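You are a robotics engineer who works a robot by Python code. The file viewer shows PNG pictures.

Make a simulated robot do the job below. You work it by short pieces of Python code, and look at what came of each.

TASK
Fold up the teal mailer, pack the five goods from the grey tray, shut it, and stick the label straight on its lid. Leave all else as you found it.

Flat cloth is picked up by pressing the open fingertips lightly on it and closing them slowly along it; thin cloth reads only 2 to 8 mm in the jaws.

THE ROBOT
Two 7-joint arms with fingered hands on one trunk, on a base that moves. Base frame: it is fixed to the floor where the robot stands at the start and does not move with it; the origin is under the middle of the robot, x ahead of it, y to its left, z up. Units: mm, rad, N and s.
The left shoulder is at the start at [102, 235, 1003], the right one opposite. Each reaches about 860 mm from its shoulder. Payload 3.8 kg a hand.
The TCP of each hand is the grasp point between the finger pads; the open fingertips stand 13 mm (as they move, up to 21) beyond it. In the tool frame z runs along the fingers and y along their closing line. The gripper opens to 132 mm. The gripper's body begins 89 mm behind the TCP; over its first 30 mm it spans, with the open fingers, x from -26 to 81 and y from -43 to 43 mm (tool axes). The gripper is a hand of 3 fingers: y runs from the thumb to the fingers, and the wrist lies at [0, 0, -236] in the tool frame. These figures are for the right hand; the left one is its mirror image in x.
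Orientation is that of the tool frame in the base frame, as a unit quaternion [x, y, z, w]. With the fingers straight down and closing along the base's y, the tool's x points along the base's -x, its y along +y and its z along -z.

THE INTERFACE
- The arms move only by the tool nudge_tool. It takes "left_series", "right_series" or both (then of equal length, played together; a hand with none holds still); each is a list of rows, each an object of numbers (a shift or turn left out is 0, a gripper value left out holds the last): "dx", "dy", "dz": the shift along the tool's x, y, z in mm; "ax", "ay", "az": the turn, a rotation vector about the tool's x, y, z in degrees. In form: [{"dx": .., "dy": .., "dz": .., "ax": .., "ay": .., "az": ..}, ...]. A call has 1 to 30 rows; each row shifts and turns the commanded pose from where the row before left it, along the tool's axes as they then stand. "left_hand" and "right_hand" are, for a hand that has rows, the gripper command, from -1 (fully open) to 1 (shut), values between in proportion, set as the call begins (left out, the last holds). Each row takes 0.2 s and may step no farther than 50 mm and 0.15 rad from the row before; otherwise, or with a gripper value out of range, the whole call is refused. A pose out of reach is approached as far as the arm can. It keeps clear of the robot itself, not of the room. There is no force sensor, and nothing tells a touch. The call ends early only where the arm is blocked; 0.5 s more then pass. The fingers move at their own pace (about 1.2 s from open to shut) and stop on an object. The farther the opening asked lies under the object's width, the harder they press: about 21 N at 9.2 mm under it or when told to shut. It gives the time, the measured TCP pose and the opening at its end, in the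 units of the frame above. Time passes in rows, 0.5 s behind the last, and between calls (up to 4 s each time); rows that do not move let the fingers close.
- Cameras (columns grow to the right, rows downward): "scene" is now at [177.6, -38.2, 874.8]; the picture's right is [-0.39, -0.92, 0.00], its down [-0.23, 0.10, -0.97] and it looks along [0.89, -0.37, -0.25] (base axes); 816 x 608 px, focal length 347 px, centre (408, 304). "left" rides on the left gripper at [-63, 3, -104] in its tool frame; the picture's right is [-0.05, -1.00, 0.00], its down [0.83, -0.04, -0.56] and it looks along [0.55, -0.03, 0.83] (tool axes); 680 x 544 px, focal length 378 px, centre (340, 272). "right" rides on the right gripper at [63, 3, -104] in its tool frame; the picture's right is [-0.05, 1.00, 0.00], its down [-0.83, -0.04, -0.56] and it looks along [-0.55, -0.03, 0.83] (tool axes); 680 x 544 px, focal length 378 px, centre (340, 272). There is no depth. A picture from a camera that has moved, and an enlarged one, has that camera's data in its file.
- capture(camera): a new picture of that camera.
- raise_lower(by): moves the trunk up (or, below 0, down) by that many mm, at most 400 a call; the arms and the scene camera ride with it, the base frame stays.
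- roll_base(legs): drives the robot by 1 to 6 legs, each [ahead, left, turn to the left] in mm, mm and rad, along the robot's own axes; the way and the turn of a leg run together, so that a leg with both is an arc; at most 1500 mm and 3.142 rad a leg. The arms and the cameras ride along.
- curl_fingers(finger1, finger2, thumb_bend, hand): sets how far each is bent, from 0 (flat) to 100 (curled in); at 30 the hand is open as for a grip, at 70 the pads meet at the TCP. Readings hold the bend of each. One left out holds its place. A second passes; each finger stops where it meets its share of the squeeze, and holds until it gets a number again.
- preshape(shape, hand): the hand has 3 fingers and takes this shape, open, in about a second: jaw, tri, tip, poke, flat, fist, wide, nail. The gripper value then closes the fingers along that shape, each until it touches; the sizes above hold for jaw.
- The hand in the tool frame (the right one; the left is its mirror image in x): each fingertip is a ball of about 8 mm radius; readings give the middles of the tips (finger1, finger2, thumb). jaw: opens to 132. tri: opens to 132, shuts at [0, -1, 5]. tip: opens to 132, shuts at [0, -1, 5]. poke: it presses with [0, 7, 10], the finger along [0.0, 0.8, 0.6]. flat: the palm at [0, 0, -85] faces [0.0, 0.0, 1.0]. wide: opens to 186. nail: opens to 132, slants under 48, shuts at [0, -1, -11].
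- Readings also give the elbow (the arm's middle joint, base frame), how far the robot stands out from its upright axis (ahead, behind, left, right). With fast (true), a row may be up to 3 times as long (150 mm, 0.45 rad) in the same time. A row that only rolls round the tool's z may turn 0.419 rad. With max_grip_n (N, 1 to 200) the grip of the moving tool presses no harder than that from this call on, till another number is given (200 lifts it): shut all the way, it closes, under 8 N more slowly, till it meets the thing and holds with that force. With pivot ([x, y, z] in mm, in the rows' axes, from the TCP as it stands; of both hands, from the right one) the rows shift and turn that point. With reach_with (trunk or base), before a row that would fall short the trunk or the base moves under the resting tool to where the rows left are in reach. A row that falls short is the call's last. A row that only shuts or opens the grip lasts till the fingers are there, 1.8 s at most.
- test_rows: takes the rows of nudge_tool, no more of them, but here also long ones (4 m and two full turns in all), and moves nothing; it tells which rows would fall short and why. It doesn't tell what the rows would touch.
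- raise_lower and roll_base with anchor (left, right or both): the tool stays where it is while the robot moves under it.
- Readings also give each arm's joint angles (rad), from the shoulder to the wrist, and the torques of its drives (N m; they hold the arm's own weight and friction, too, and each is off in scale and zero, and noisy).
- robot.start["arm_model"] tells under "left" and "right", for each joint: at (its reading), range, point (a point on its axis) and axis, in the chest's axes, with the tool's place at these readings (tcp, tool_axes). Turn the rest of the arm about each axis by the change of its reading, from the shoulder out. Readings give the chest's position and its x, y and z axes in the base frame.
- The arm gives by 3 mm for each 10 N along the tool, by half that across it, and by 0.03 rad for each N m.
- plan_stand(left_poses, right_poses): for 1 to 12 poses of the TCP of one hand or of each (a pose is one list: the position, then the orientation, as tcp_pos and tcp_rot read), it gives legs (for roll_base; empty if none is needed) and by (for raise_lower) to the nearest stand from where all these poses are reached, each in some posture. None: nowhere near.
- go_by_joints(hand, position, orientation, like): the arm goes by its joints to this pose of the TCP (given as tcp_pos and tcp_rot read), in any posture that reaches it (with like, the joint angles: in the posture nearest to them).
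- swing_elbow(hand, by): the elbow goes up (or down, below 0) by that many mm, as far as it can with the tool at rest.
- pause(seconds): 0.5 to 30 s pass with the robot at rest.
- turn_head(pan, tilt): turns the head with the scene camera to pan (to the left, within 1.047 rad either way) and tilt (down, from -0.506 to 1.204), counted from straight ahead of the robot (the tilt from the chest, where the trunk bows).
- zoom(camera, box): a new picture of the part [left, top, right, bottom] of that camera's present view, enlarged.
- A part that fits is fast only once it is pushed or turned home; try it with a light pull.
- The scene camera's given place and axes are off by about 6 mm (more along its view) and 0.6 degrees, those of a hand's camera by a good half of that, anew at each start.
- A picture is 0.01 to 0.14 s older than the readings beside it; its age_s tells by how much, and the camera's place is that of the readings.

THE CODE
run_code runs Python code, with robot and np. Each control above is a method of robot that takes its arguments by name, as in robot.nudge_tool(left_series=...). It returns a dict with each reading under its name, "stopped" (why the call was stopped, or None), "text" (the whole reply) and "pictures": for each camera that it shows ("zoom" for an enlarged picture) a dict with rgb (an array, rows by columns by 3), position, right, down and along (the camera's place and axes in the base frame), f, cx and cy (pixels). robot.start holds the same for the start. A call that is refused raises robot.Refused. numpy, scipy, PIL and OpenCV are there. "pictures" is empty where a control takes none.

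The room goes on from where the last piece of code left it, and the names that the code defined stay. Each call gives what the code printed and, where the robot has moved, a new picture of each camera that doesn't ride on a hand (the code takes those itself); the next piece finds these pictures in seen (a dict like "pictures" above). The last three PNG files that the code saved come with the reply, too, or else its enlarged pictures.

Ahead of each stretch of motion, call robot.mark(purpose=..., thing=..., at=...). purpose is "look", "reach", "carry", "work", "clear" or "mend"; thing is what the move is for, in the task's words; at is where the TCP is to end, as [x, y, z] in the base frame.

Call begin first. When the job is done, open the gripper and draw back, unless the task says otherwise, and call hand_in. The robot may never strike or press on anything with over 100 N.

Request:
begin()

```text
The code runs in /workdir/runs/start0.
t: 0.0
left_tcp_pos: [430.5, 91.6, 897.9]
left_tcp_rot: [0.0, 1.0, 0.0, 0.0]
left_finger_gap: 131.9
left_shape: jaw
left_bend: [30.0, 30.0, 30.0]
left_fingertips: [[-12.1, 73.8, 5.6], [11.3, 73.6, 4.7], [0.4, -74.1, 4.1]]
left_joint angles: [1.932, 0.902, -0.764, 2.016, -1.393, 2.011, 0.003]
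left_joint torques: [13.58, 4.64, 4.88, -0.02, -0.01, 0.03, 0.1]
left_elbow: [402.6, 355.4, 1002.5]
right_tcp_pos: [340.7, -277.6, 975.8]
right_tcp_rot: [0.0, 1.0, 0.0, 0.002]
right_finger_gap: 131.6
right_shape: jaw
right_bend: [30.0, 30.0, 30.0]
right_fingertips: [[12.1, 74.2, 5.4], [-12.1, 73.9, 4.8], [0.7, -74.5, 4.3]]
right_joint angles: [1.765, 1.634, -0.387, 2.246, 2.206, -2.011, -0.302]
right_joint torques: [7.35, 4.55, 3.94, -2.17, 0.01, 0.09, -0.01]
right_elbow: [242.4, -520.7, 1067.2]
trunk travel left (down, up): [-300.0, 182.0]
robot x, y, heading: [2.5, -0.3, 0.001]
stands out: [517.0, 289.0, 430.0, 590.0]
chest position: [55.0, 0.7, 1001.3]
chest axes: [[0.8433, 0.0, -0.5375], [0.0, 1.0, 0.0], [0.5375, 0.0, 0.8433]]
head pan, tilt: [-0.396, 0.251]
at 0 s; pictures: scene
```

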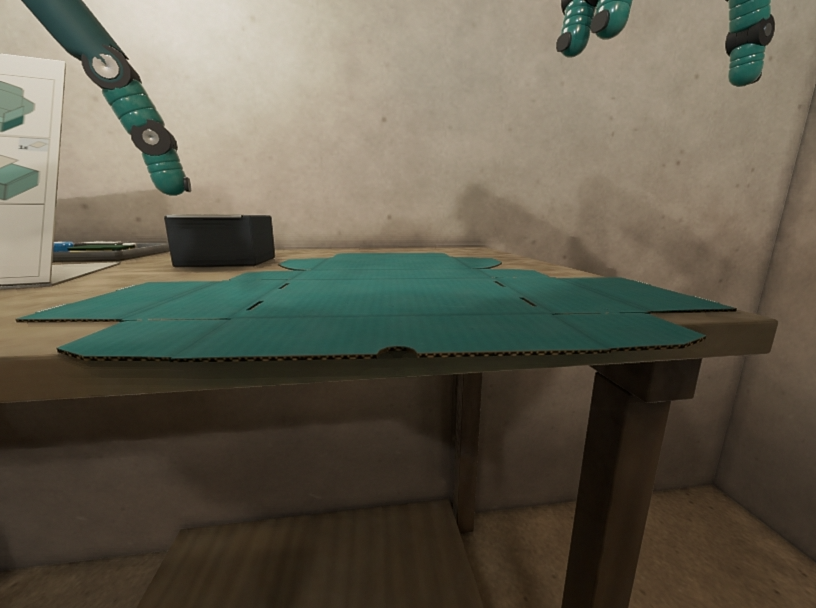

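```python
import json
s=robot.start
for k,v in s.items():
    if k not in('pictures','text'): print(k,v)
print({k:(v if k!='rgb' else v.shape) for k,v in s['pictures']['scene'].items()})
from PIL import Image
def save(p,name):
    Image.fromarray(p['rgb']).save(name)
for c in ('left','right'):
    r=robot.capture(camera=c); p=r['pictures'][c]; save(p,c+'.png'); print({k:v for k,v in p.items() if k!='rgb'})
```

```text
stopped None
t 0.0
left_tcp_pos [430.5, 91.6, 897.9]
left_tcp_rot [0.0, 1.0, 0.0, 0.0]
left_finger_gap 131.9
left_shape jaw
left_bend [30.0, 30.0, 30.0]
left_fingertips [[-12.1, 73.8, 5.6], [11.3, 73.6, 4.7], [0.4, -74.1, 4.1]]
left_joint angles [1.932, 0.902, -0.764, 2.016, -1.393, 2.011, 0.003]
left_joint torques [13.58, 4.64, 4.88, -0.02, -0.01, 0.03, 0.1]
left_elbow [402.6, 355.4, 1002.5]
right_tcp_pos [340.7, -277.6, 975.8]
right_tcp_rot [0.0, 1.0, 0.0, 0.002]
right_finger_gap 131.6
right_shape jaw
right_bend [30.0, 30.0, 30.0]
right_fingertips [[12.1, 74.2, 5.4], [-12.1, 73.9, 4.8], [0.7, -74.5, 4.3]]
right_joint angles [1.765, 1.634, -0.387, 2.246, 2.206, -2.011, -0.302]
right_joint torques [7.35, 4.55, 3.94, -2.17, 0.01, 0.09, -0.01]
right_elbow [242.4, -520.7, 1067.2]
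trunk travel left (down, up) [-300.0, 182.0]
robot x, y, heading [2.5, -0.3, 0.001]
stands out [517.0, 289.0, 430.0, 590.0]
chest position [55.0, 0.7, 1001.3]
chest axes [[0.8433, 0.0, -0.5375], [0.0, 1.0, 0.0], [0.5375, 0.0, 0.8433]]
head pan, tilt [-0.396, 0.251]
arm_model {'left': {'at': [1.93156, 0.90234, -0.76498, 2.01603, -1.39312, 2.00992, 0.00279], 'range': [[-1.15192, 2.96706], [-0.40143, 2.56563], [-2.56563, 2.56563], [0.03491, 2.51327], [-2.86234, 2.86234], [-2.00713, 2.00713], [-3.00197, 3.00197]], 'point': [[20.0, 173.9, 0.0], [39.1, 234.8, 26.4], [113.7, 278.8, 69.4], [291.0, 358.3, 187.9], [291.0, 274.2, 241.6], [244.4, 91.1, 313.9], [273.9, 91.1, 267.5]], 'axis': [[0.0, -0.9553, -0.2955], [-0.353, -0.2765, 0.8938], [-0.771, -0.4553, -0.4453], [0.6268, -0.419, -0.6569], [0.2306, 0.9051, -0.3573], [0.8433, -0.0027, 0.5374], [-0.5374, 0.0001, 0.8433]], 'slides': [False, False, False, False, False, False, False], 'tcp': [371.4, 91.1, 114.6], 'tool_axes': [[-0.8433, -0.0001, -0.5374], [0.0, 1.0, -0.0001], [0.5374, -0.0001, -0.8433]]}, 'right': {'at': [1.764, 1.63293, -0.38694, 2.24641, 2.20662, -2.00992, -0.30194], 'range': [[-1.15192, 2.96706], [-0.40143, 2.56563], [-2.56563, 2.56563], [0.03491, 2.51327], [-2.86234, 2.86234], [-2.00713, 2.00713], [-3.00197, 3.00197]], 'point': [[20.0, -173.9, 0.0], [40.0, -235.7, 23.2], [62.4, -324.2, 55.2], [120.0, -519.7, 156.6], [128.4, -451.6, 229.0], [127.9, -276.6, 330.8], [157.6, -276.7, 284.4]], 'axis': [[0.0, -0.9553, 0.2955], [0.1919, -0.29, -0.9376], [0.2313, -0.9151, 0.3304], [-0.9557, -0.1501, 0.2532], [-0.0025, 0.8643, 0.5029], [0.8044, -0.297, 0.5145], [0.5388, -0.0002, -0.8424]], 'slides': [False, False, False, False, False, False, False], 'tcp': [255.3, -276.7, 131.7], 'tool_axes': [[-0.8424, -0.0004, -0.5388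], [-0.0002, 1.0, -0.0004], [0.5388, -0.0002, -0.8424]]}}
{'position': array([177.6, -38.2, 874.8]), 'right': array([-0.3854, -0.9227,  0.    ]), 'down': array([-0.23  ,  0.096 , -0.9685]), 'along': array([ 0.8936, -0.3733, -0.2492]), 'f': 347.4, 'cx': 408.0, 'cy': 304.0, 'age_s': 0.035, 'rgb': (608, 816, 3)}
{'position': array([ 492.5,   93.6, 1001.5]), 'right': array([ 5.170e-02, -9.986e-01, -5.000e-04]), 'down': array([-0.8308, -0.0433,  0.5548]), 'along': array([-0.554 , -0.0283, -0.8321]), 'f': 377.9, 'cx': 340.0, 'cy': 272.0, 'age_s': 0.041}
{'position': array([ 277.1, -273.1, 1078.9]), 'right': array([ 5.290e-02,  9.986e-01, -4.000e-04]), 'down': array([ 0.8294, -0.0437,  0.557 ]), 'along': array([ 0.5561, -0.0298, -0.8306]), 'f': 377.9, 'cx': 340.0, 'cy': 272.0, 'age_s': 0.038}
at 0 s; pictures: left.png, right.png
```

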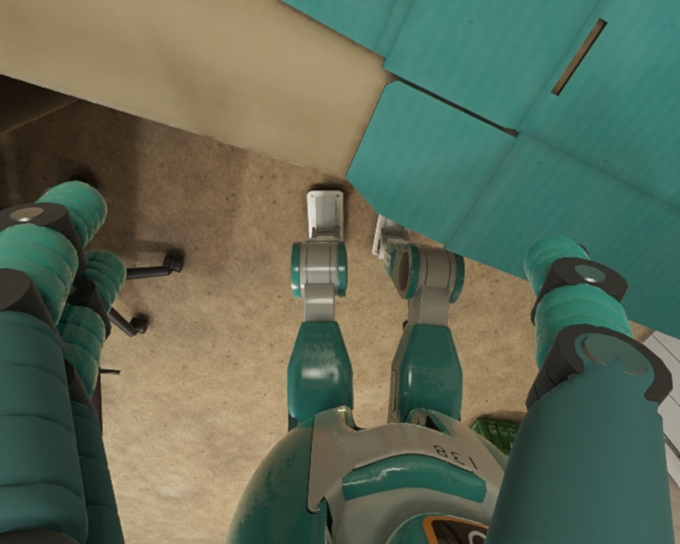

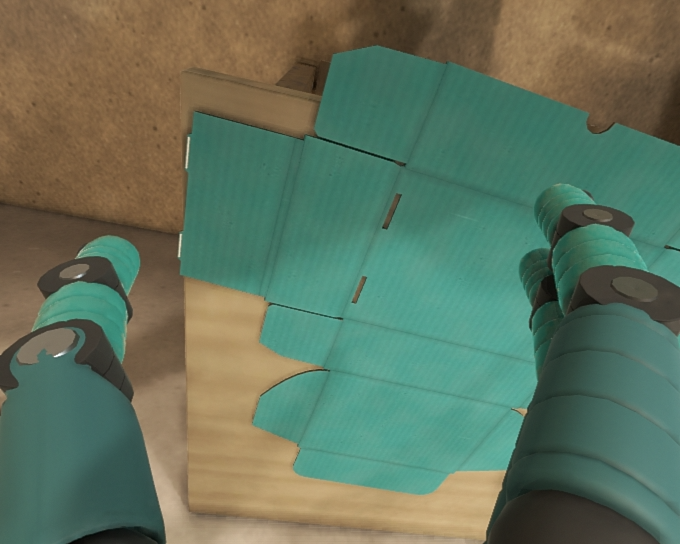

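```python
robot.mark(purpose="look", thing="mailer, card and tray", at=[430,92,1080])
r=robot.raise_lower(by=180)
print(r['text'])
r=robot.turn_head(pan=0.15, tilt=0.5)
print(r['text'])
```

```text
t: 2.8
left_tcp_pos: [431.7, 91.8, 1076.3]
left_tcp_rot: [0.0, 1.0, 0.0, -0.006]
left_finger_gap: 131.9
left_shape: jaw
left_bend: [30.0, 30.0, 30.0]
left_fingertips: [[-12.1, 73.8, 5.6], [11.3, 73.6, 4.7], [0.4, -74.1, 4.1]]
left_joint angles: [1.59, 0.791, -0.935, 1.733, -1.464, 1.881, -0.276]
left_joint torques: [15.26, 5.69, 5.51, -0.01, 0.05, 0.12, 0.12]
left_elbow: [325.4, 353.1, 1219.7]
right_tcp_pos: [343.6, -276.6, 1153.6]
right_tcp_rot: [0.0, 1.0, 0.002, -0.002]
right_finger_gap: 131.6
right_shape: jaw
right_bend: [30.0, 30.0, 30.0]
right_fingertips: [[12.1, 74.2, 5.4], [-12.1, 73.9, 4.8], [0.7, -74.5, 4.3]]
right_joint angles: [1.422, 1.386, -0.604, 2.044, 1.99, -2.005, -0.456]
right_joint torques: [10.52, 5.38, 5.17, -1.68, 0.09, 0.0, 0.0]
right_elbow: [201.2, -506.2, 1252.8]
trunk travel left (down, up): [-480.0, 2.0]
robot x, y, heading: [2.6, -0.3, 0.001]
stands out: [519.0, 280.0, 424.0, 575.0]
chest position: [-15.4, -0.8, 1180.4]
chest axes: [[0.9917, 0.0001, -0.1285], [0.0, 1.0, 0.0001], [0.1285, -0.0001, 0.9917]]
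head pan, tilt: [-0.396, 0.251]
t: 4.2
left_tcp_pos: [430.3, 90.5, 1078.5]
left_tcp_rot: [0.001, 1.0, -0.001, -0.003]
left_finger_gap: 131.9
left_shape: jaw
left_bend: [30.0, 30.0, 30.0]
left_fingertips: [[-12.1, 73.8, 5.6], [11.3, 73.6, 4.7], [0.4, -74.1, 4.1]]
left_joint angles: [1.592, 0.792, -0.934, 1.737, -1.464, 1.881, -0.274]
left_joint torques: [15.28, 5.51, 5.38, 0.0, -0.02, 0.0, 0.08]
left_elbow: [325.4, 355.8, 1220.6]
right_tcp_pos: [341.8, -276.8, 1155.1]
right_tcp_rot: [-0.001, 1.0, -0.001, 0.002]
right_finger_gap: 131.6
right_shape: jaw
right_bend: [30.0, 30.0, 30.0]
right_fingertips: [[12.1, 74.2, 5.4], [-12.1, 73.9, 4.8], [0.7, -74.5, 4.3]]
right_joint angles: [1.424, 1.388, -0.602, 2.046, 1.99, -2.007, -0.456]
right_joint torques: [10.3, 5.21, 4.86, -1.22, 0.01, 0.06, -0.02]
right_elbow: [201.4, -504.3, 1254.4]
trunk travel left (down, up): [-480.0, 2.0]
robot x, y, heading: [2.5, -0.3, 0.001]
stands out: [518.0, 280.0, 424.0, 575.0]
chest position: [-16.2, -0.8, 1182.6]
chest axes: [[0.9919, 0.0, -0.1274], [0.0, 1.0, 0.0], [0.1274, 0.0, 0.9919]]
head pan, tilt: [0.148, 0.501]
at 4 s; pictures: scene
```

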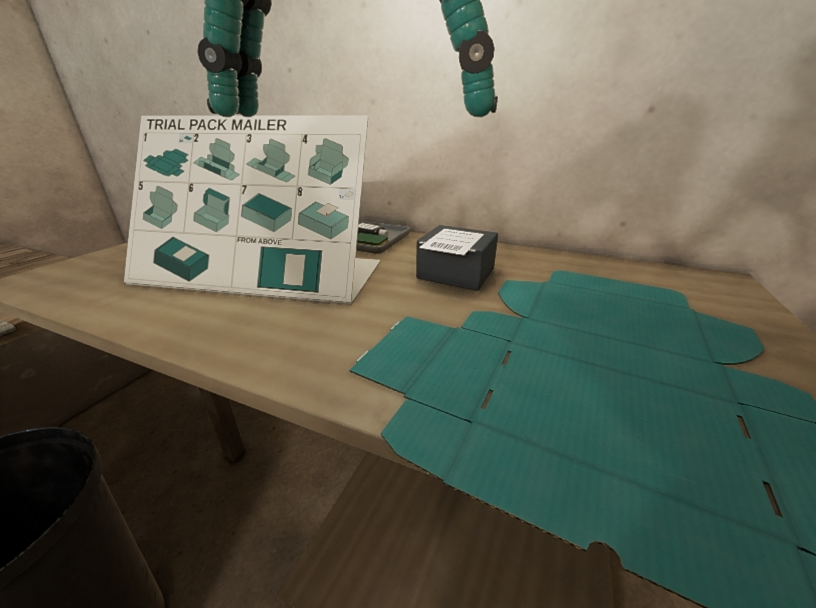

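```python
S1=seen['scene']
print({k:v for k,v in S1.items() if k!='rgb'})
def zoom(cam,box,name=None):
    r=robot.zoom(camera=cam,box=box); p=r['pictures']['zoom']
    if name: save(p,name)
    return p
z=zoom('scene',[120,110,380,305],'z1.png')
z=zoom('scene',[135,128,255,218],'z2.png')
z=zoom('scene',[240,128,360,218],'z3.png')
print(z['rgb'].shape)
```

```text
{'position': array([ 203.2,   14.3, 1066.1]), 'right': array([ 0.1485, -0.9889,  0.    ]), 'down': array([-0.4746, -0.0713, -0.8773]), 'along': array([ 0.8676,  0.1303, -0.4799]), 'f': 347.4, 'cx': 408.0, 'cy': 304.0, 'age_s': 0.042}
(608, 816, 3)
at 4 s; pictures: z1.png, z2.png, z3.png
```

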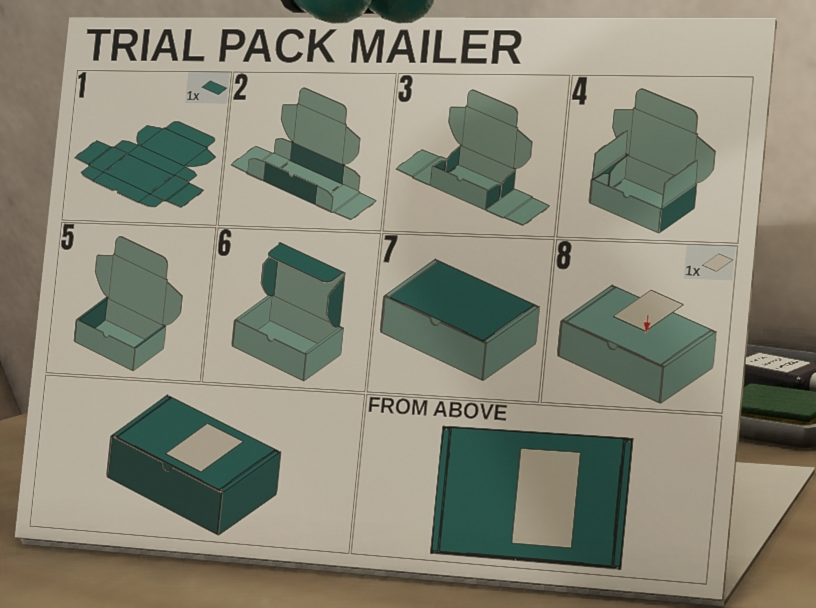

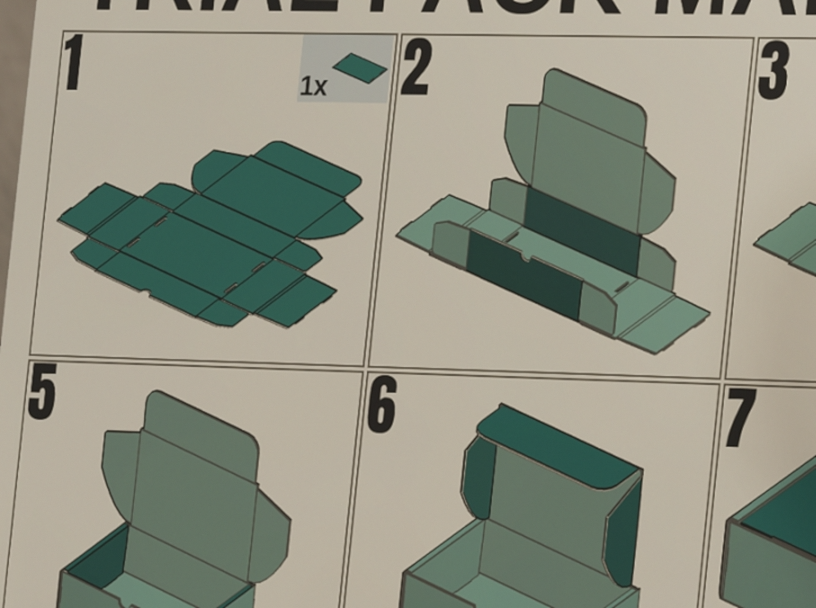

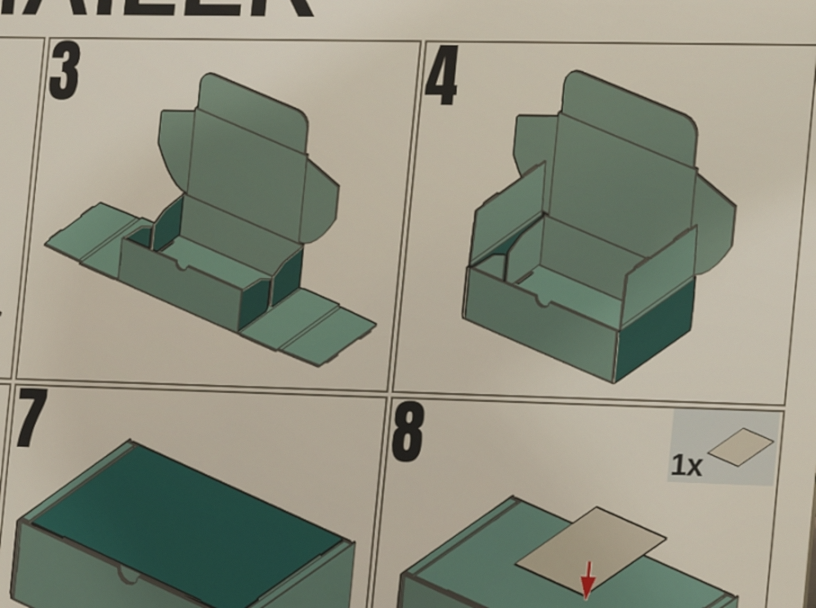

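```python
z=zoom('scene',[225,225,365,300],'z1.png'); ZA=z
z=zoom('scene',[345,205,505,305],'z2.png')
z=zoom('scene',[125,175,305,290],'z3.png')
```

```text
at 4 s; pictures: z1.png, z2.png, z3.png
```

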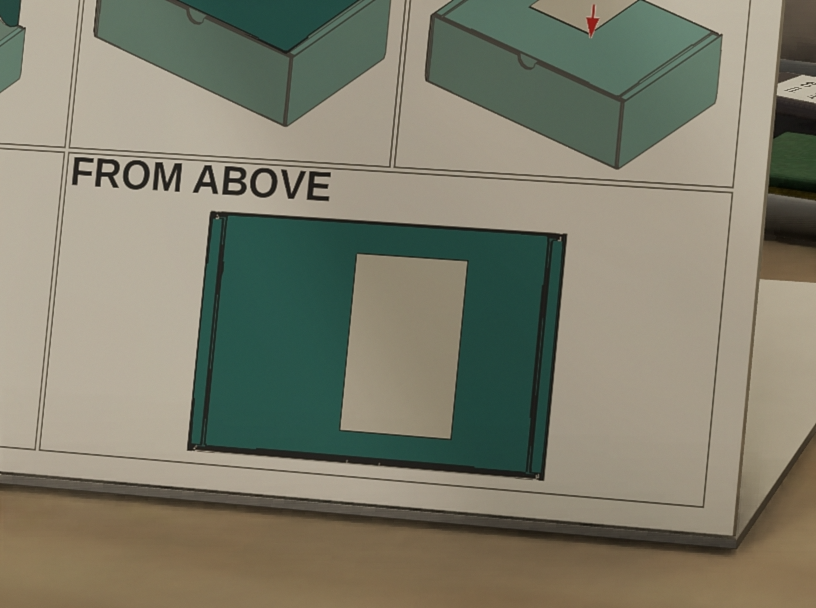

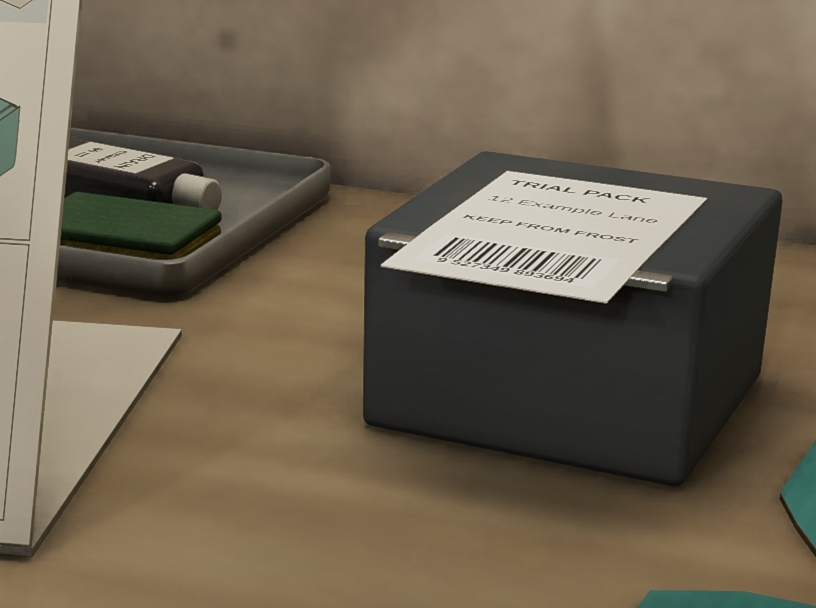

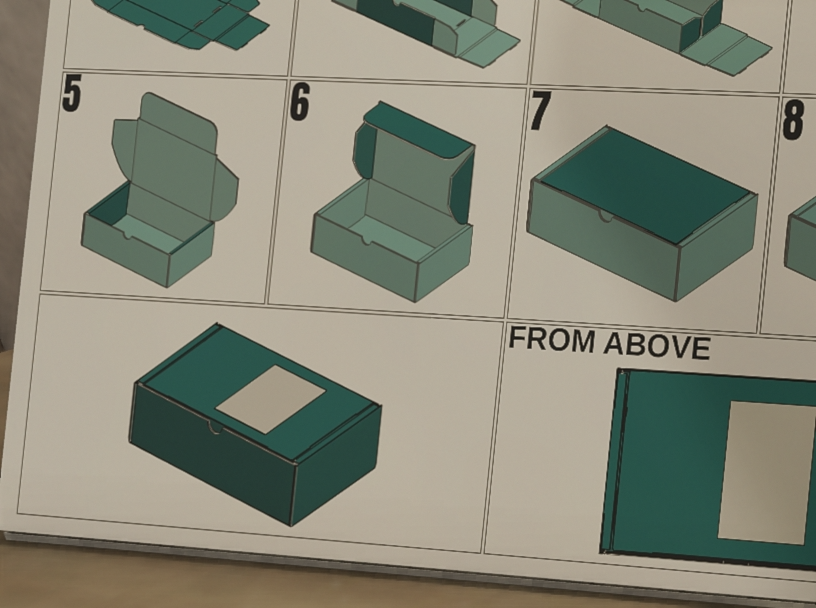

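```python
robot.mark(purpose="look", thing="teal mailer", at=[430,92,1080])
r=robot.turn_head(pan=-0.40, tilt=0.72)
S2=robot.capture(camera='scene')['pictures']['scene']
print({k:v for k,v in S2.items() if k!='rgb'})
L2=robot.capture(camera='left')['pictures']['left']; save(L2,'left.png')
R2=robot.capture(camera='right')['pictures']['right']; save(R2,'right.png')
S0=robot.start['pictures']['scene']
```

```text
{'position': array([ 189.7,  -34.5, 1045.6]), 'right': array([-0.3897, -0.9209,  0.    ]), 'down': array([-0.6084,  0.2575, -0.7507]), 'along': array([ 0.6913, -0.2925, -0.6607]), 'f': 347.4, 'cx': 408.0, 'cy': 304.0, 'age_s': 0.017}
at 6 s; pictures: scene, left.png, right.png
```

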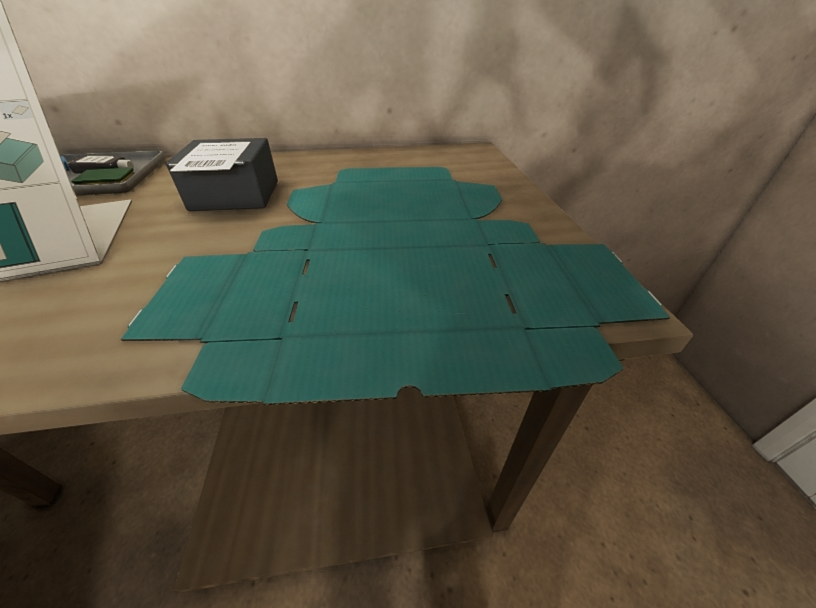

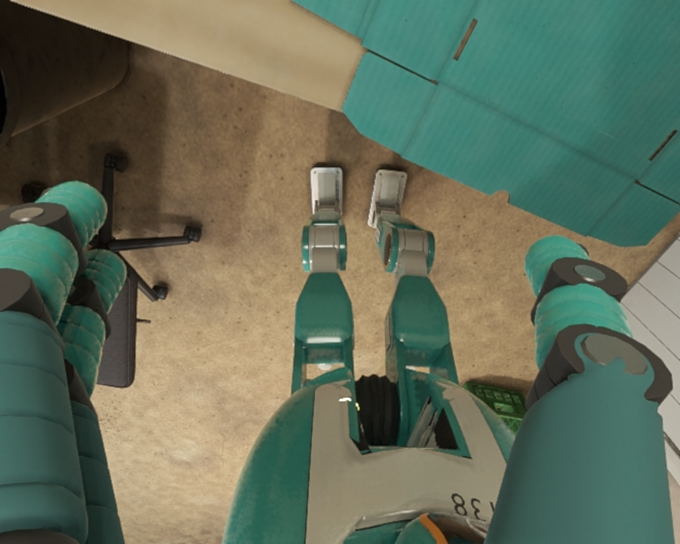

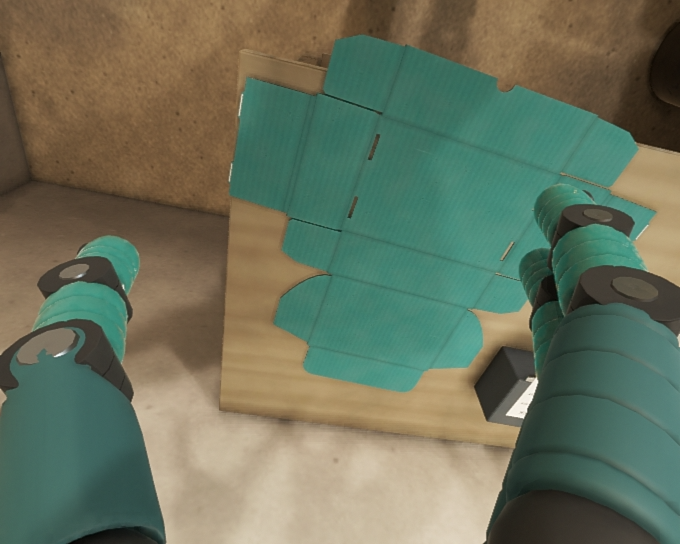

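```python
import cv2
from scipy.spatial.transform import Rotation as Rot
def ray(p,u,v):
    d=np.array(p['along'])+np.array(p['right'])*(u-p['cx'])/p['f']+np.array(p['down'])*(v-p['cy'])/p['f']
    return np.array(p['position'],float), d/np.linalg.norm(d)
def onz(p,u,v,z):
    o,d=ray(p,u,v); return o+d*(z-o[2])/d[2]
def proj(p,X):
    X=np.array(X,float)-np.array(p['position']); a=X@np.array(p['along'])
    return np.stack([p['cx']+p['f']*(X@np.array(p['right']))/a, p['cy']+p['f']*(X@np.array(p['down']))/a],-1)
def tri(obs):
    A=np.zeros((3,3));b=np.zeros(3)
    for p,u,v in obs:
        o,d=ray(p,u,v); M=np.eye(3)-np.outer(d,d); A+=M;b+=M@o
    X=np.linalg.solve(A,b)
    return X,[np.round(proj(p,X)-[u,v],1) for p,u,v in obs]
R0=None
np.set_printoptions(precision=1,suppress=True)
print('slot front left',tri([(S2,293,311.5),(S1,487,399),(L2,466,39)]))
print('slot front right',tri([(S2,510,303),(S1,773,498),(L2,664,145),(R2,374,147)]))
print('slot back right',tri([(S2,493,260),(S1,744,427),(R2,353,207.5),(S0,500,283)]))
print('slot back left',tri([(S2,306.5,266),(S1,506.5,358),(R2,508,251),(S0,284.5,286)]))
print('notch',tri([(S2,409,386.5),(R2,505,91),(L2,502,191)]))
```

```text
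slot front left (array([485.4, -24.2, 798.4]), [array([-3.8,  0.4]), array([-3.6,  2.7]), array([ 9.4, -1.4])])
slot front right (array([ 405.3, -238.9,  802.8]), [array([-4. , -0.4]), array([-2.5,  4. ]), array([7.2, 0.8]), array([-0.2, -1.3])])
slot back right (array([ 480.1, -268.5,  804.3]), [array([-2. , -1.2]), array([2.8, 2.1]), array([-2. , -1.8]), array([-2.8, -0.7])])
slot back left (array([558.1, -54.7, 803.3]), [array([-1.7, -1.2]), array([0.4, 0.8]), array([-2.4, -1. ]), array([-1.9, -1. ])])
notch (array([350.3, -94.8, 799.4]), [array([-9.4,  2.9]), array([-0.9, -3.4]), array([ 7.5, -0.6])])
at 6 s; pictures: none, as the robot has not moved
```

```python
def rect(p,O,th,z,ur=(-200,420),vr=(-360,360),sc=1.5,grid=50):
    # image: up=+u (forward), left=+v
    U=np.array([np.cos(th),np.sin(th),0]);V=np.array([-np.sin(th),np.cos(th),0])
    us=np.arange(ur[1],ur[0],-1/sc); vs=np.arange(vr[1],vr[0],-1/sc)
    X=np.array([O[0],O[1],z])+us[:,None,None]*U+vs[None,:,None]*V
    q=proj(p,X).astype(np.float32)
    im=cv2.remap(p['rgb'],q[...,0]-0.5,q[...,1]-0.5,cv2.INTER_CUBIC)
    im=np.ascontiguousarray(im)
    if grid:
        for u in np.arange(np.ceil(ur[0]/grid)*grid,ur[1],grid):
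            y=int((ur[1]-u)*sc); cv2.line(im,(0,y),(12,y),(255,255,0),1); cv2.putText(im,str(int(u)),(14,y+4),0,0.4,(255,255,0),1)
            for v in np.arange(np.ceil(vr[0]/grid)*grid,vr[1],grid):
                x=int((vr[1]-v)*sc); cv2.circle(im,(x,y),1,(255,255,0),-1)
        for v in np.arange(np.ceil(vr[0]/grid)*grid,vr[1],grid):
            x=int((vr[1]-v)*sc); cv2.putText(im,str(int(v)),(x-12,12),0,0.4,(255,255,0),1)
    return im
O=[482,-146.5]; th=-0.36
Image.fromarray(rect(S2,O,th,803)).save('a.png')
Image.fromarray(rect(R2,O,th,803)).save('b.png')
```

```text
at 6 s; pictures: a.png, b.png
```

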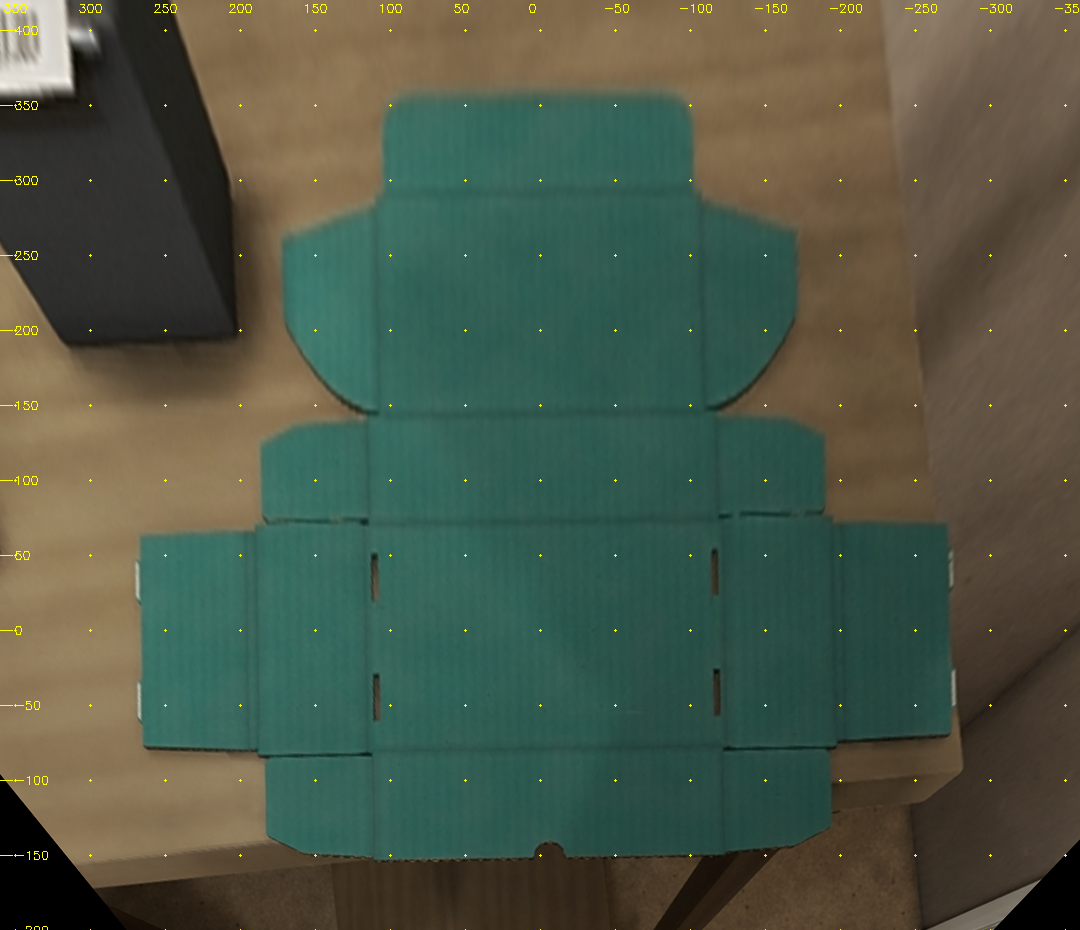

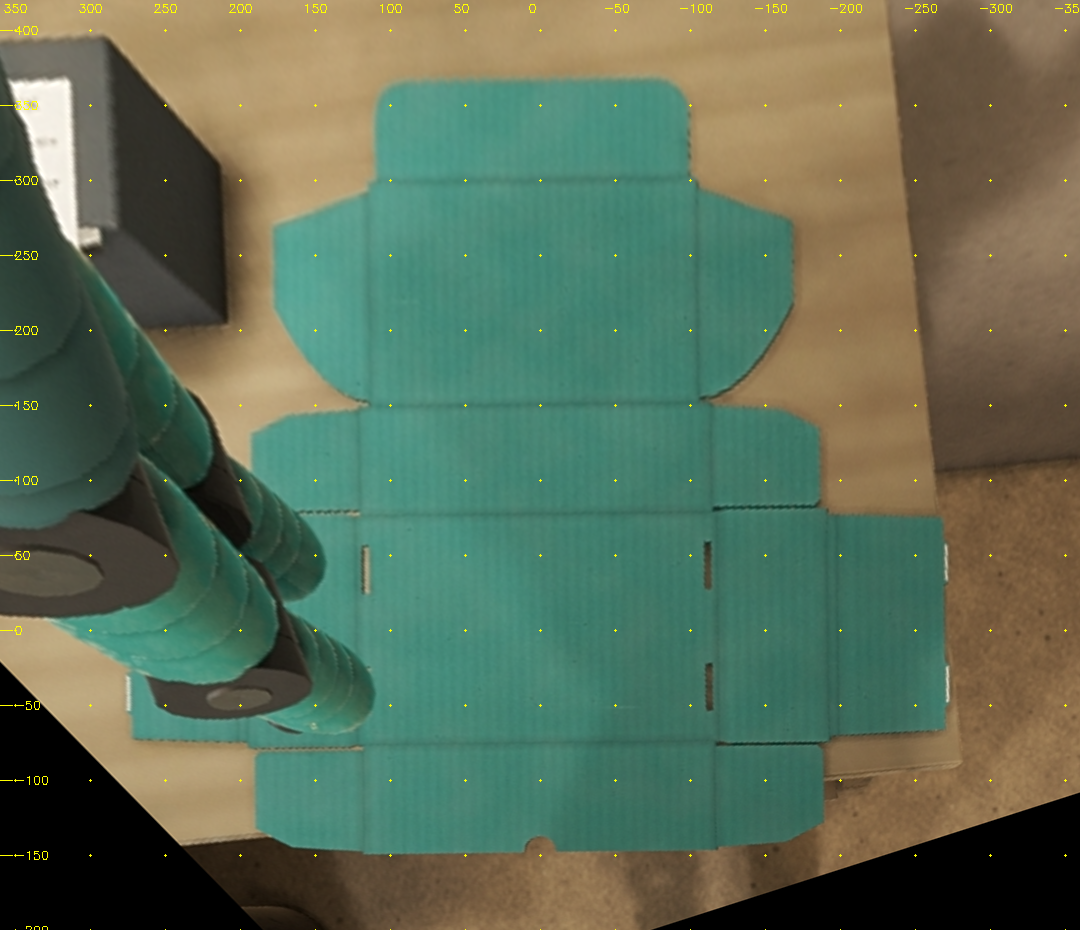

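```python
for n,(u,v) in dict(tray_fr=(127,192),tray_br=(163,156),disp_fl=(187,210),disp_fr=(265,208),disp_br=(277,183),card_fr=(100,265),card_br=(131,200)).items():
    print(n,onz(S2,u,v,800))
for n,(u,v) in dict(card_fl=(123,286),card_fr=(352,304),card_br=(381,260),tray_fr=(381,253),edge1=(0,303),edge2=(380,437)).items():
    print(n,onz(S1,u,v,800))
print('corner',onz(S2,692,334,800),onz(R2,242,49,800),'far',onz(S2,492,143,800),onz(R2,219,409,800),'edge',onz(S2,0,416,800))
z=zoom('scene',[40,120,190,232],'z1.png')
z=zoom('right',[510,170,680,306],'z2.png')
z=zoom('left',[0,160,170,296],'z3.png')
```

```text
tray_fr [895.2 182.2 800. ]
tray_br [1072.5  143.6  800. ]
disp_fl [782.2  85.5 800. ]
disp_fr [742.3 -26.1 800. ]
disp_br [835.7 -56.  800. ]
card_fr [660.6 176.4 800. ]
card_br [856.8 170.9 800. ]
card_fl [675.1 593.3 800. ]
card_fr [671.  174.9 800. ]
card_br [864.3 170.3 800. ]
tray_fr [904.8 179.2 800. ]
edge1 [590.4 734.4 800. ]
edge2 [423.   73.9 800. ]
corner [ 298.1 -380.8  800. ] [ 299.3 -376.5  800. ] far [ 879.9 -532.7  800. ] [ 892.5 -537.6  800. ] edge [448.9 202.8 800. ]
at 6 s; pictures: z1.png, z2.png, z3.png
```

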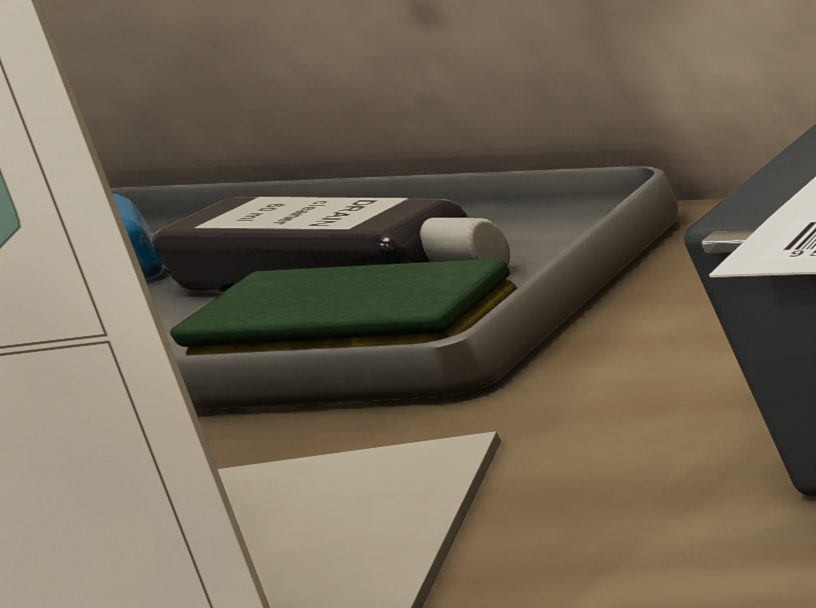

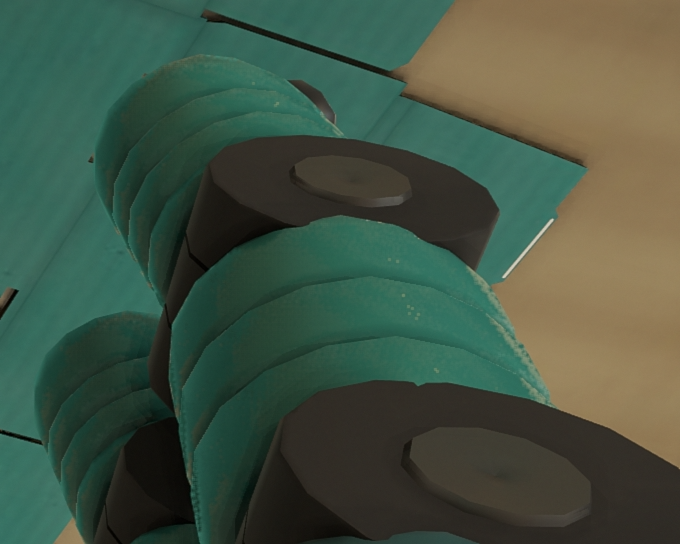

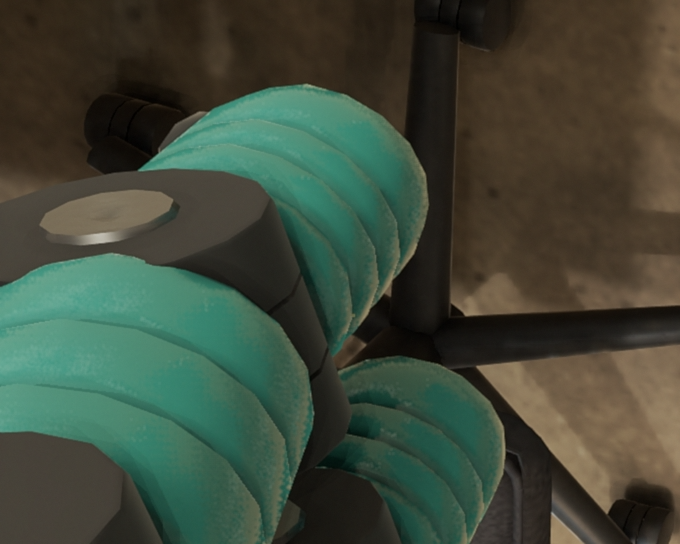

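```python
def onplane(p,u,v,P0,n):
    o,d=ray(p,u,v); n=np.array(n,float); return o+d*((np.array(P0)-o)@n)/(d@n)
Rl=Rot.from_quat([0,1,0,0]).as_matrix(); Pl=np.array([430.5,91.6,897.9])
for n,(u,v,off) in dict(A=(105,67,-10),B=(151,137,-9),tip=(170,180,0),nail=(188,190,0),nail0=(187,178,0),up=(45,0,0)).items():
    X=onplane(S0,u,v,Pl+[off,0,0],[1,0,0]); print(n,Rl.T@(X-Pl))
im=Image.fromarray(S0['rgb']).crop((0,0,260,220)).resize((1040,880),Image.LANCZOS); im.save('a.png')
im=Image.fromarray(S1['rgb']).crop((180,0,520,130)).resize((1360,520),Image.LANCZOS); im.save('b.png')
import inspect
print([m for m in dir(robot) if not m.startswith('_')])
```

```text
A [ 10.  -65.7 -49. ]
B [  9.  -80.  -17.8]
tip [  0.  -84.    3.4]
nail [  0.  -92.4   8.8]
nail0 [  0.  -92.8   2. ]
up [  0.  -44.2 -77.9]
['Refused', 'start']
at 6 s; pictures: a.png, b.png
```

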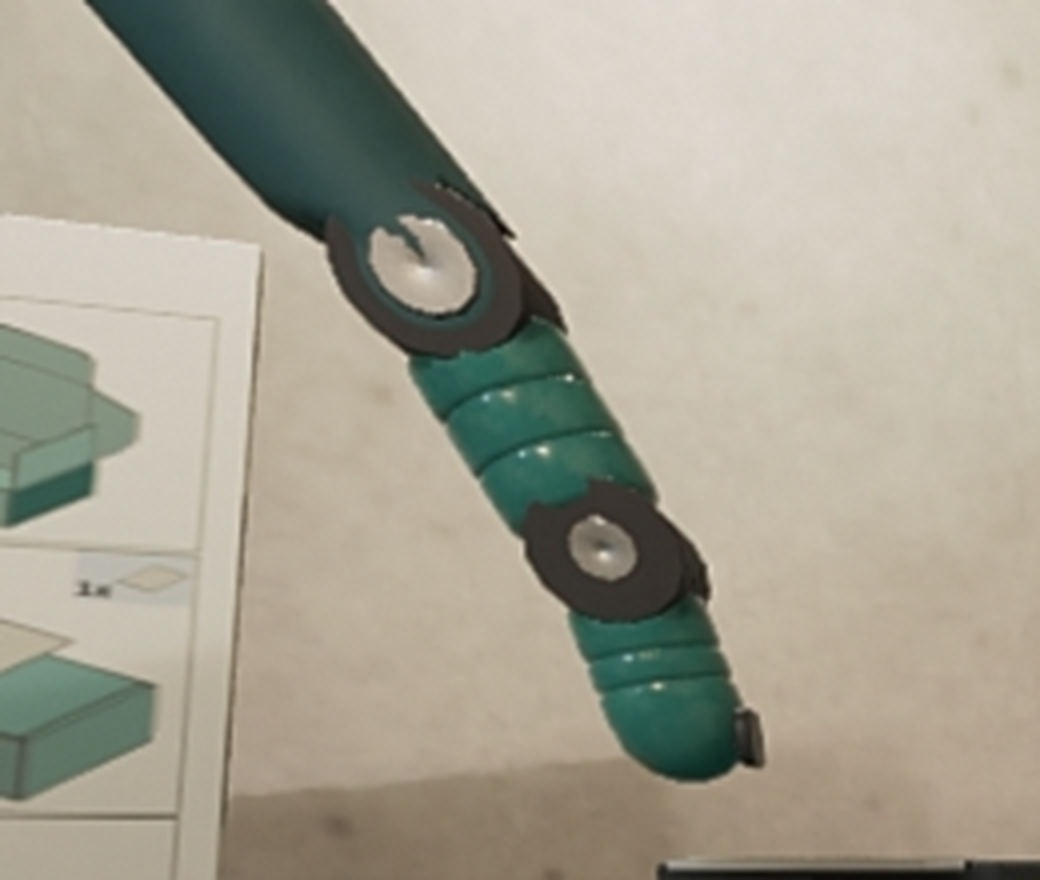

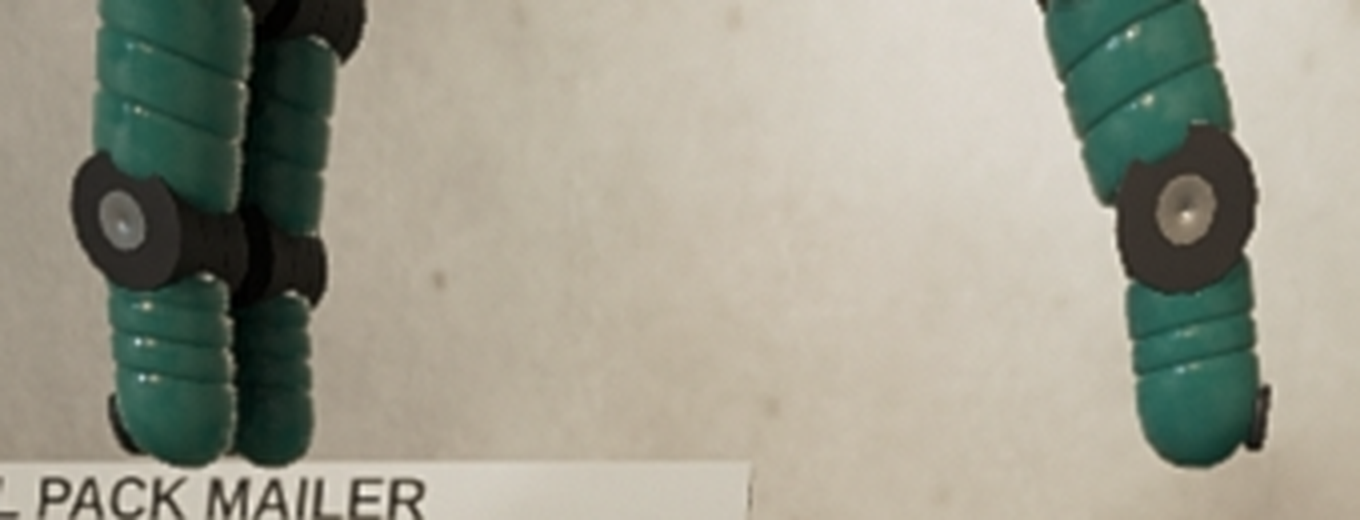

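```python
z=zoom('scene',[110,235,290,369],'z1.png')
z=zoom('scene',[240,150,400,269],'z2.png')
z=zoom('scene',[520,230,700,364],'z3.png')
```

```text
at 6 s; pictures: z1.png, z2.png, z3.png
```

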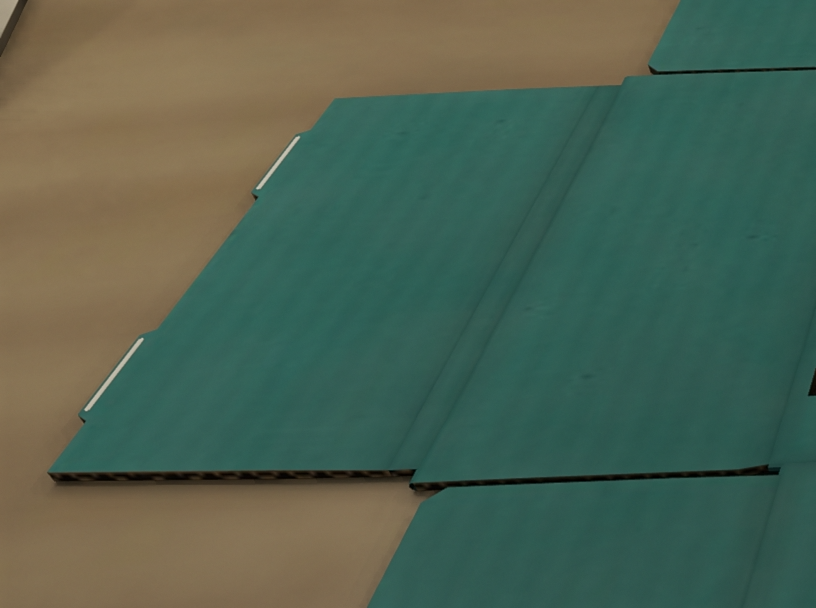

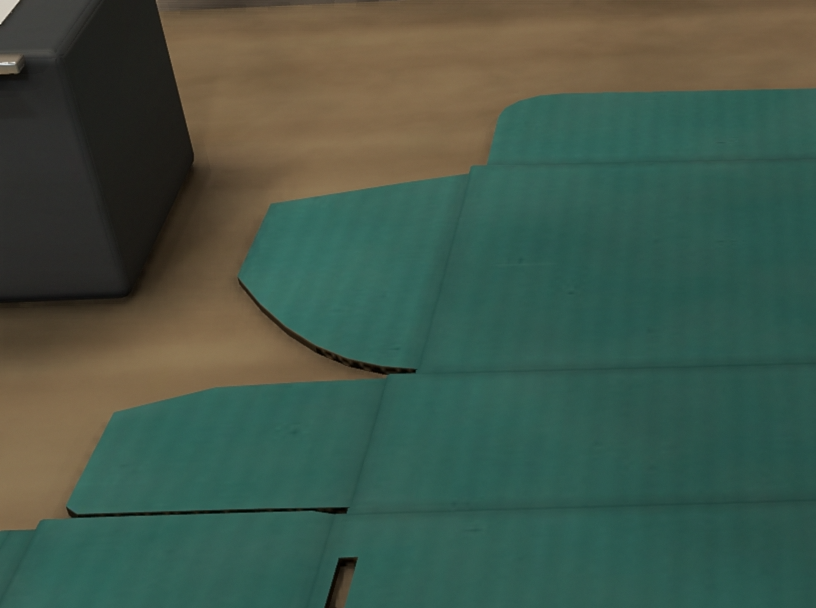

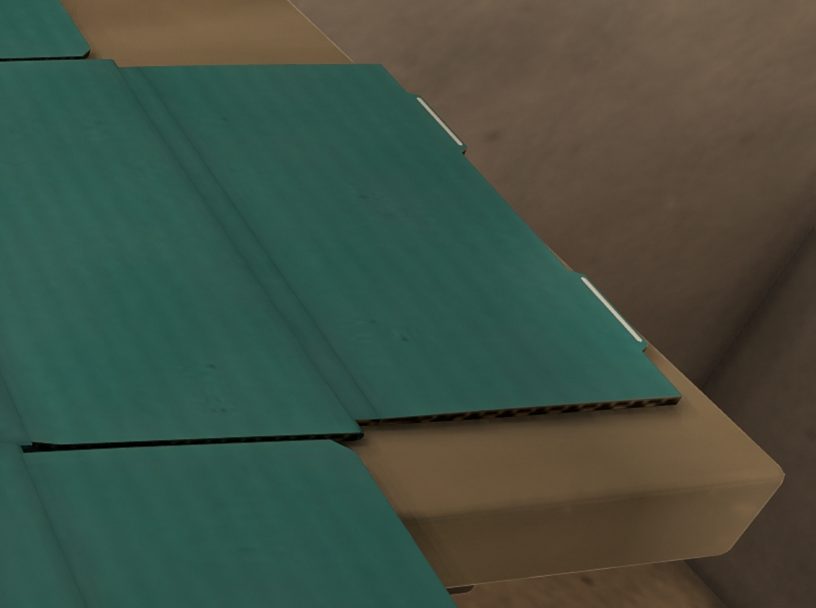

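```python
lib = r'''
import numpy as np, cv2
from scipy.spatial.transform import Rotation as Rot, Slerp
from scipy.optimize import least_squares
AM=robot.start['arm_model']
def fk(side,q,allp=False):
    m=AM[side]; R=np.eye(3); t=np.zeros(3); pts=[]
    for i in range(7):
        a=np.array(m['axis'][i]); a=a/np.linalg.norm(a); p=np.array(m['point'][i])
        pts.append(R@p+t)
        Ri=Rot.from_rotvec(a*(q[i]-m['at'][i])).as_matrix()
        t=R@(p-Ri@p)+t; R=R@Ri
    P=R@np.array(m['tcp'])+t; Rt=R@np.array(m['tool_axes']).T
    return (P,Rt,np.array(pts)) if allp else (P,Rt)
def ik(side,P,R,chest,q0,wreg=0.5):
    cp,cR=chest; Pc=cR.T@(np.array(P)-cp); Rc=cR.T@R
    rg=np.array(AM[side]['range']); lo=rg[:,0]+0.02; hi=rg[:,1]-0.02
    q0=np.clip(q0,lo+1e-3,hi-1e-3)
    def f(q):
        p,r=fk(side,q); return np.r_[p-Pc,200*Rot.from_matrix(r@Rc.T).as_rotvec(),wreg*(q-q0)]
    s=least_squares(f,q0,bounds=(lo,hi),max_nfev=60)
    e=np.linalg.norm(s.fun[:6]); pts=fk(side,s.x,True)[2]@cR.T+cp
    return s.x,e,pts
def chest_of(r): return np.array(r['chest position']),np.array(r['chest axes']).T
def unit(a): a=np.array(a,float); return a/np.linalg.norm(a)
def Rz(a): return Rot.from_euler('z',a).as_matrix()
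def hand_R(side,az,el,roll=0):
    # points along azimuth az (deg, to the left), el deg below level; roll 0: camera on top, thumb inboard
    az,el=np.radians([az,el]); z=np.array([np.cos(az)*np.cos(el),np.sin(az)*np.cos(el),-np.sin(el)])
    up=np.array([np.cos(az)*np.sin(el),np.sin(az)*np.sin(el),np.cos(el)])
    x=up if side=='right' else -up
    R=np.c_[x,np.cross(z,x),z]
    return R@Rz(np.radians(roll))
'''
open('lib1.py','w').write(lib); exec(lib)
r0=robot.capture(camera='scene'); print([k for k in r0 if k!='pictures'])
last=r
ch=chest_of(last)
for s_ in('left','right'):
    P,R_=fk(s_,last[s_+'_joint angles']); print(ch[1]@P+ch[0],last[s_+'_tcp_pos'],Rot.from_matrix(ch[1]@R_).as_quat().round(3))
np.set_printoptions(precision=2,suppress=True)
print(fk('right',np.zeros(7),True))
```

```text
['stopped', 'text', 'taken']
[ 430.2   89.9 1078.3] [430.2, 90.5, 1078.9] [ 0.  1. -0. -0.]
[ 341.8 -277.8 1155.2] [341.7, -276.8, 1155.4] [-0.  1.  0.  0.]
(array([  19.75, -242.95, -856.53]), array([[ 0.,  1., -0.],
       [ 1., -0., -0.],
       [-0., -0., -1.]]), array([[  20.  , -173.9 ,    0.  ],
       [  19.99, -242.87,    0.01],
       [  20.02, -242.84,  -96.73],
       [  49.51, -242.81, -322.45],
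       [  19.88, -242.88, -417.7 ],
       [  19.83, -242.87, -620.16],
       [  19.75, -242.92, -675.25]]))
at 6 s; pictures: none, as the robot has not moved
```

```python
np.set_printoptions(precision=1,suppress=True)
print('crate',onz(L2,470,385,100),onz(L2,525,395,100),'chair wheel',onz(L2,192,234,30),'foot',onz(L2,326,167,30),onz(L2,390,170,30))
print('door',onz(S2,755,443,0))
z=zoom('left',[380,300,680,540],'z1.png')
Image.fromarray(rect(L2,O,-0.371,803,ur=(-200,150),vr=(-300,360))).save('a.png')
Image.fromarray(rect(S1,O,-0.371,803)).save('b.png')
```

```text
crate [-795.7 -534.7  100. ] [-849.8 -794.   100. ] chair wheel [-149.6  570.9   30. ] foot [107.7 117.1  30. ] [108.2 -82.   30. ]
door [  253.5 -1241.4     0. ]
at 6 s; pictures: z1.png, a.png, b.png
```

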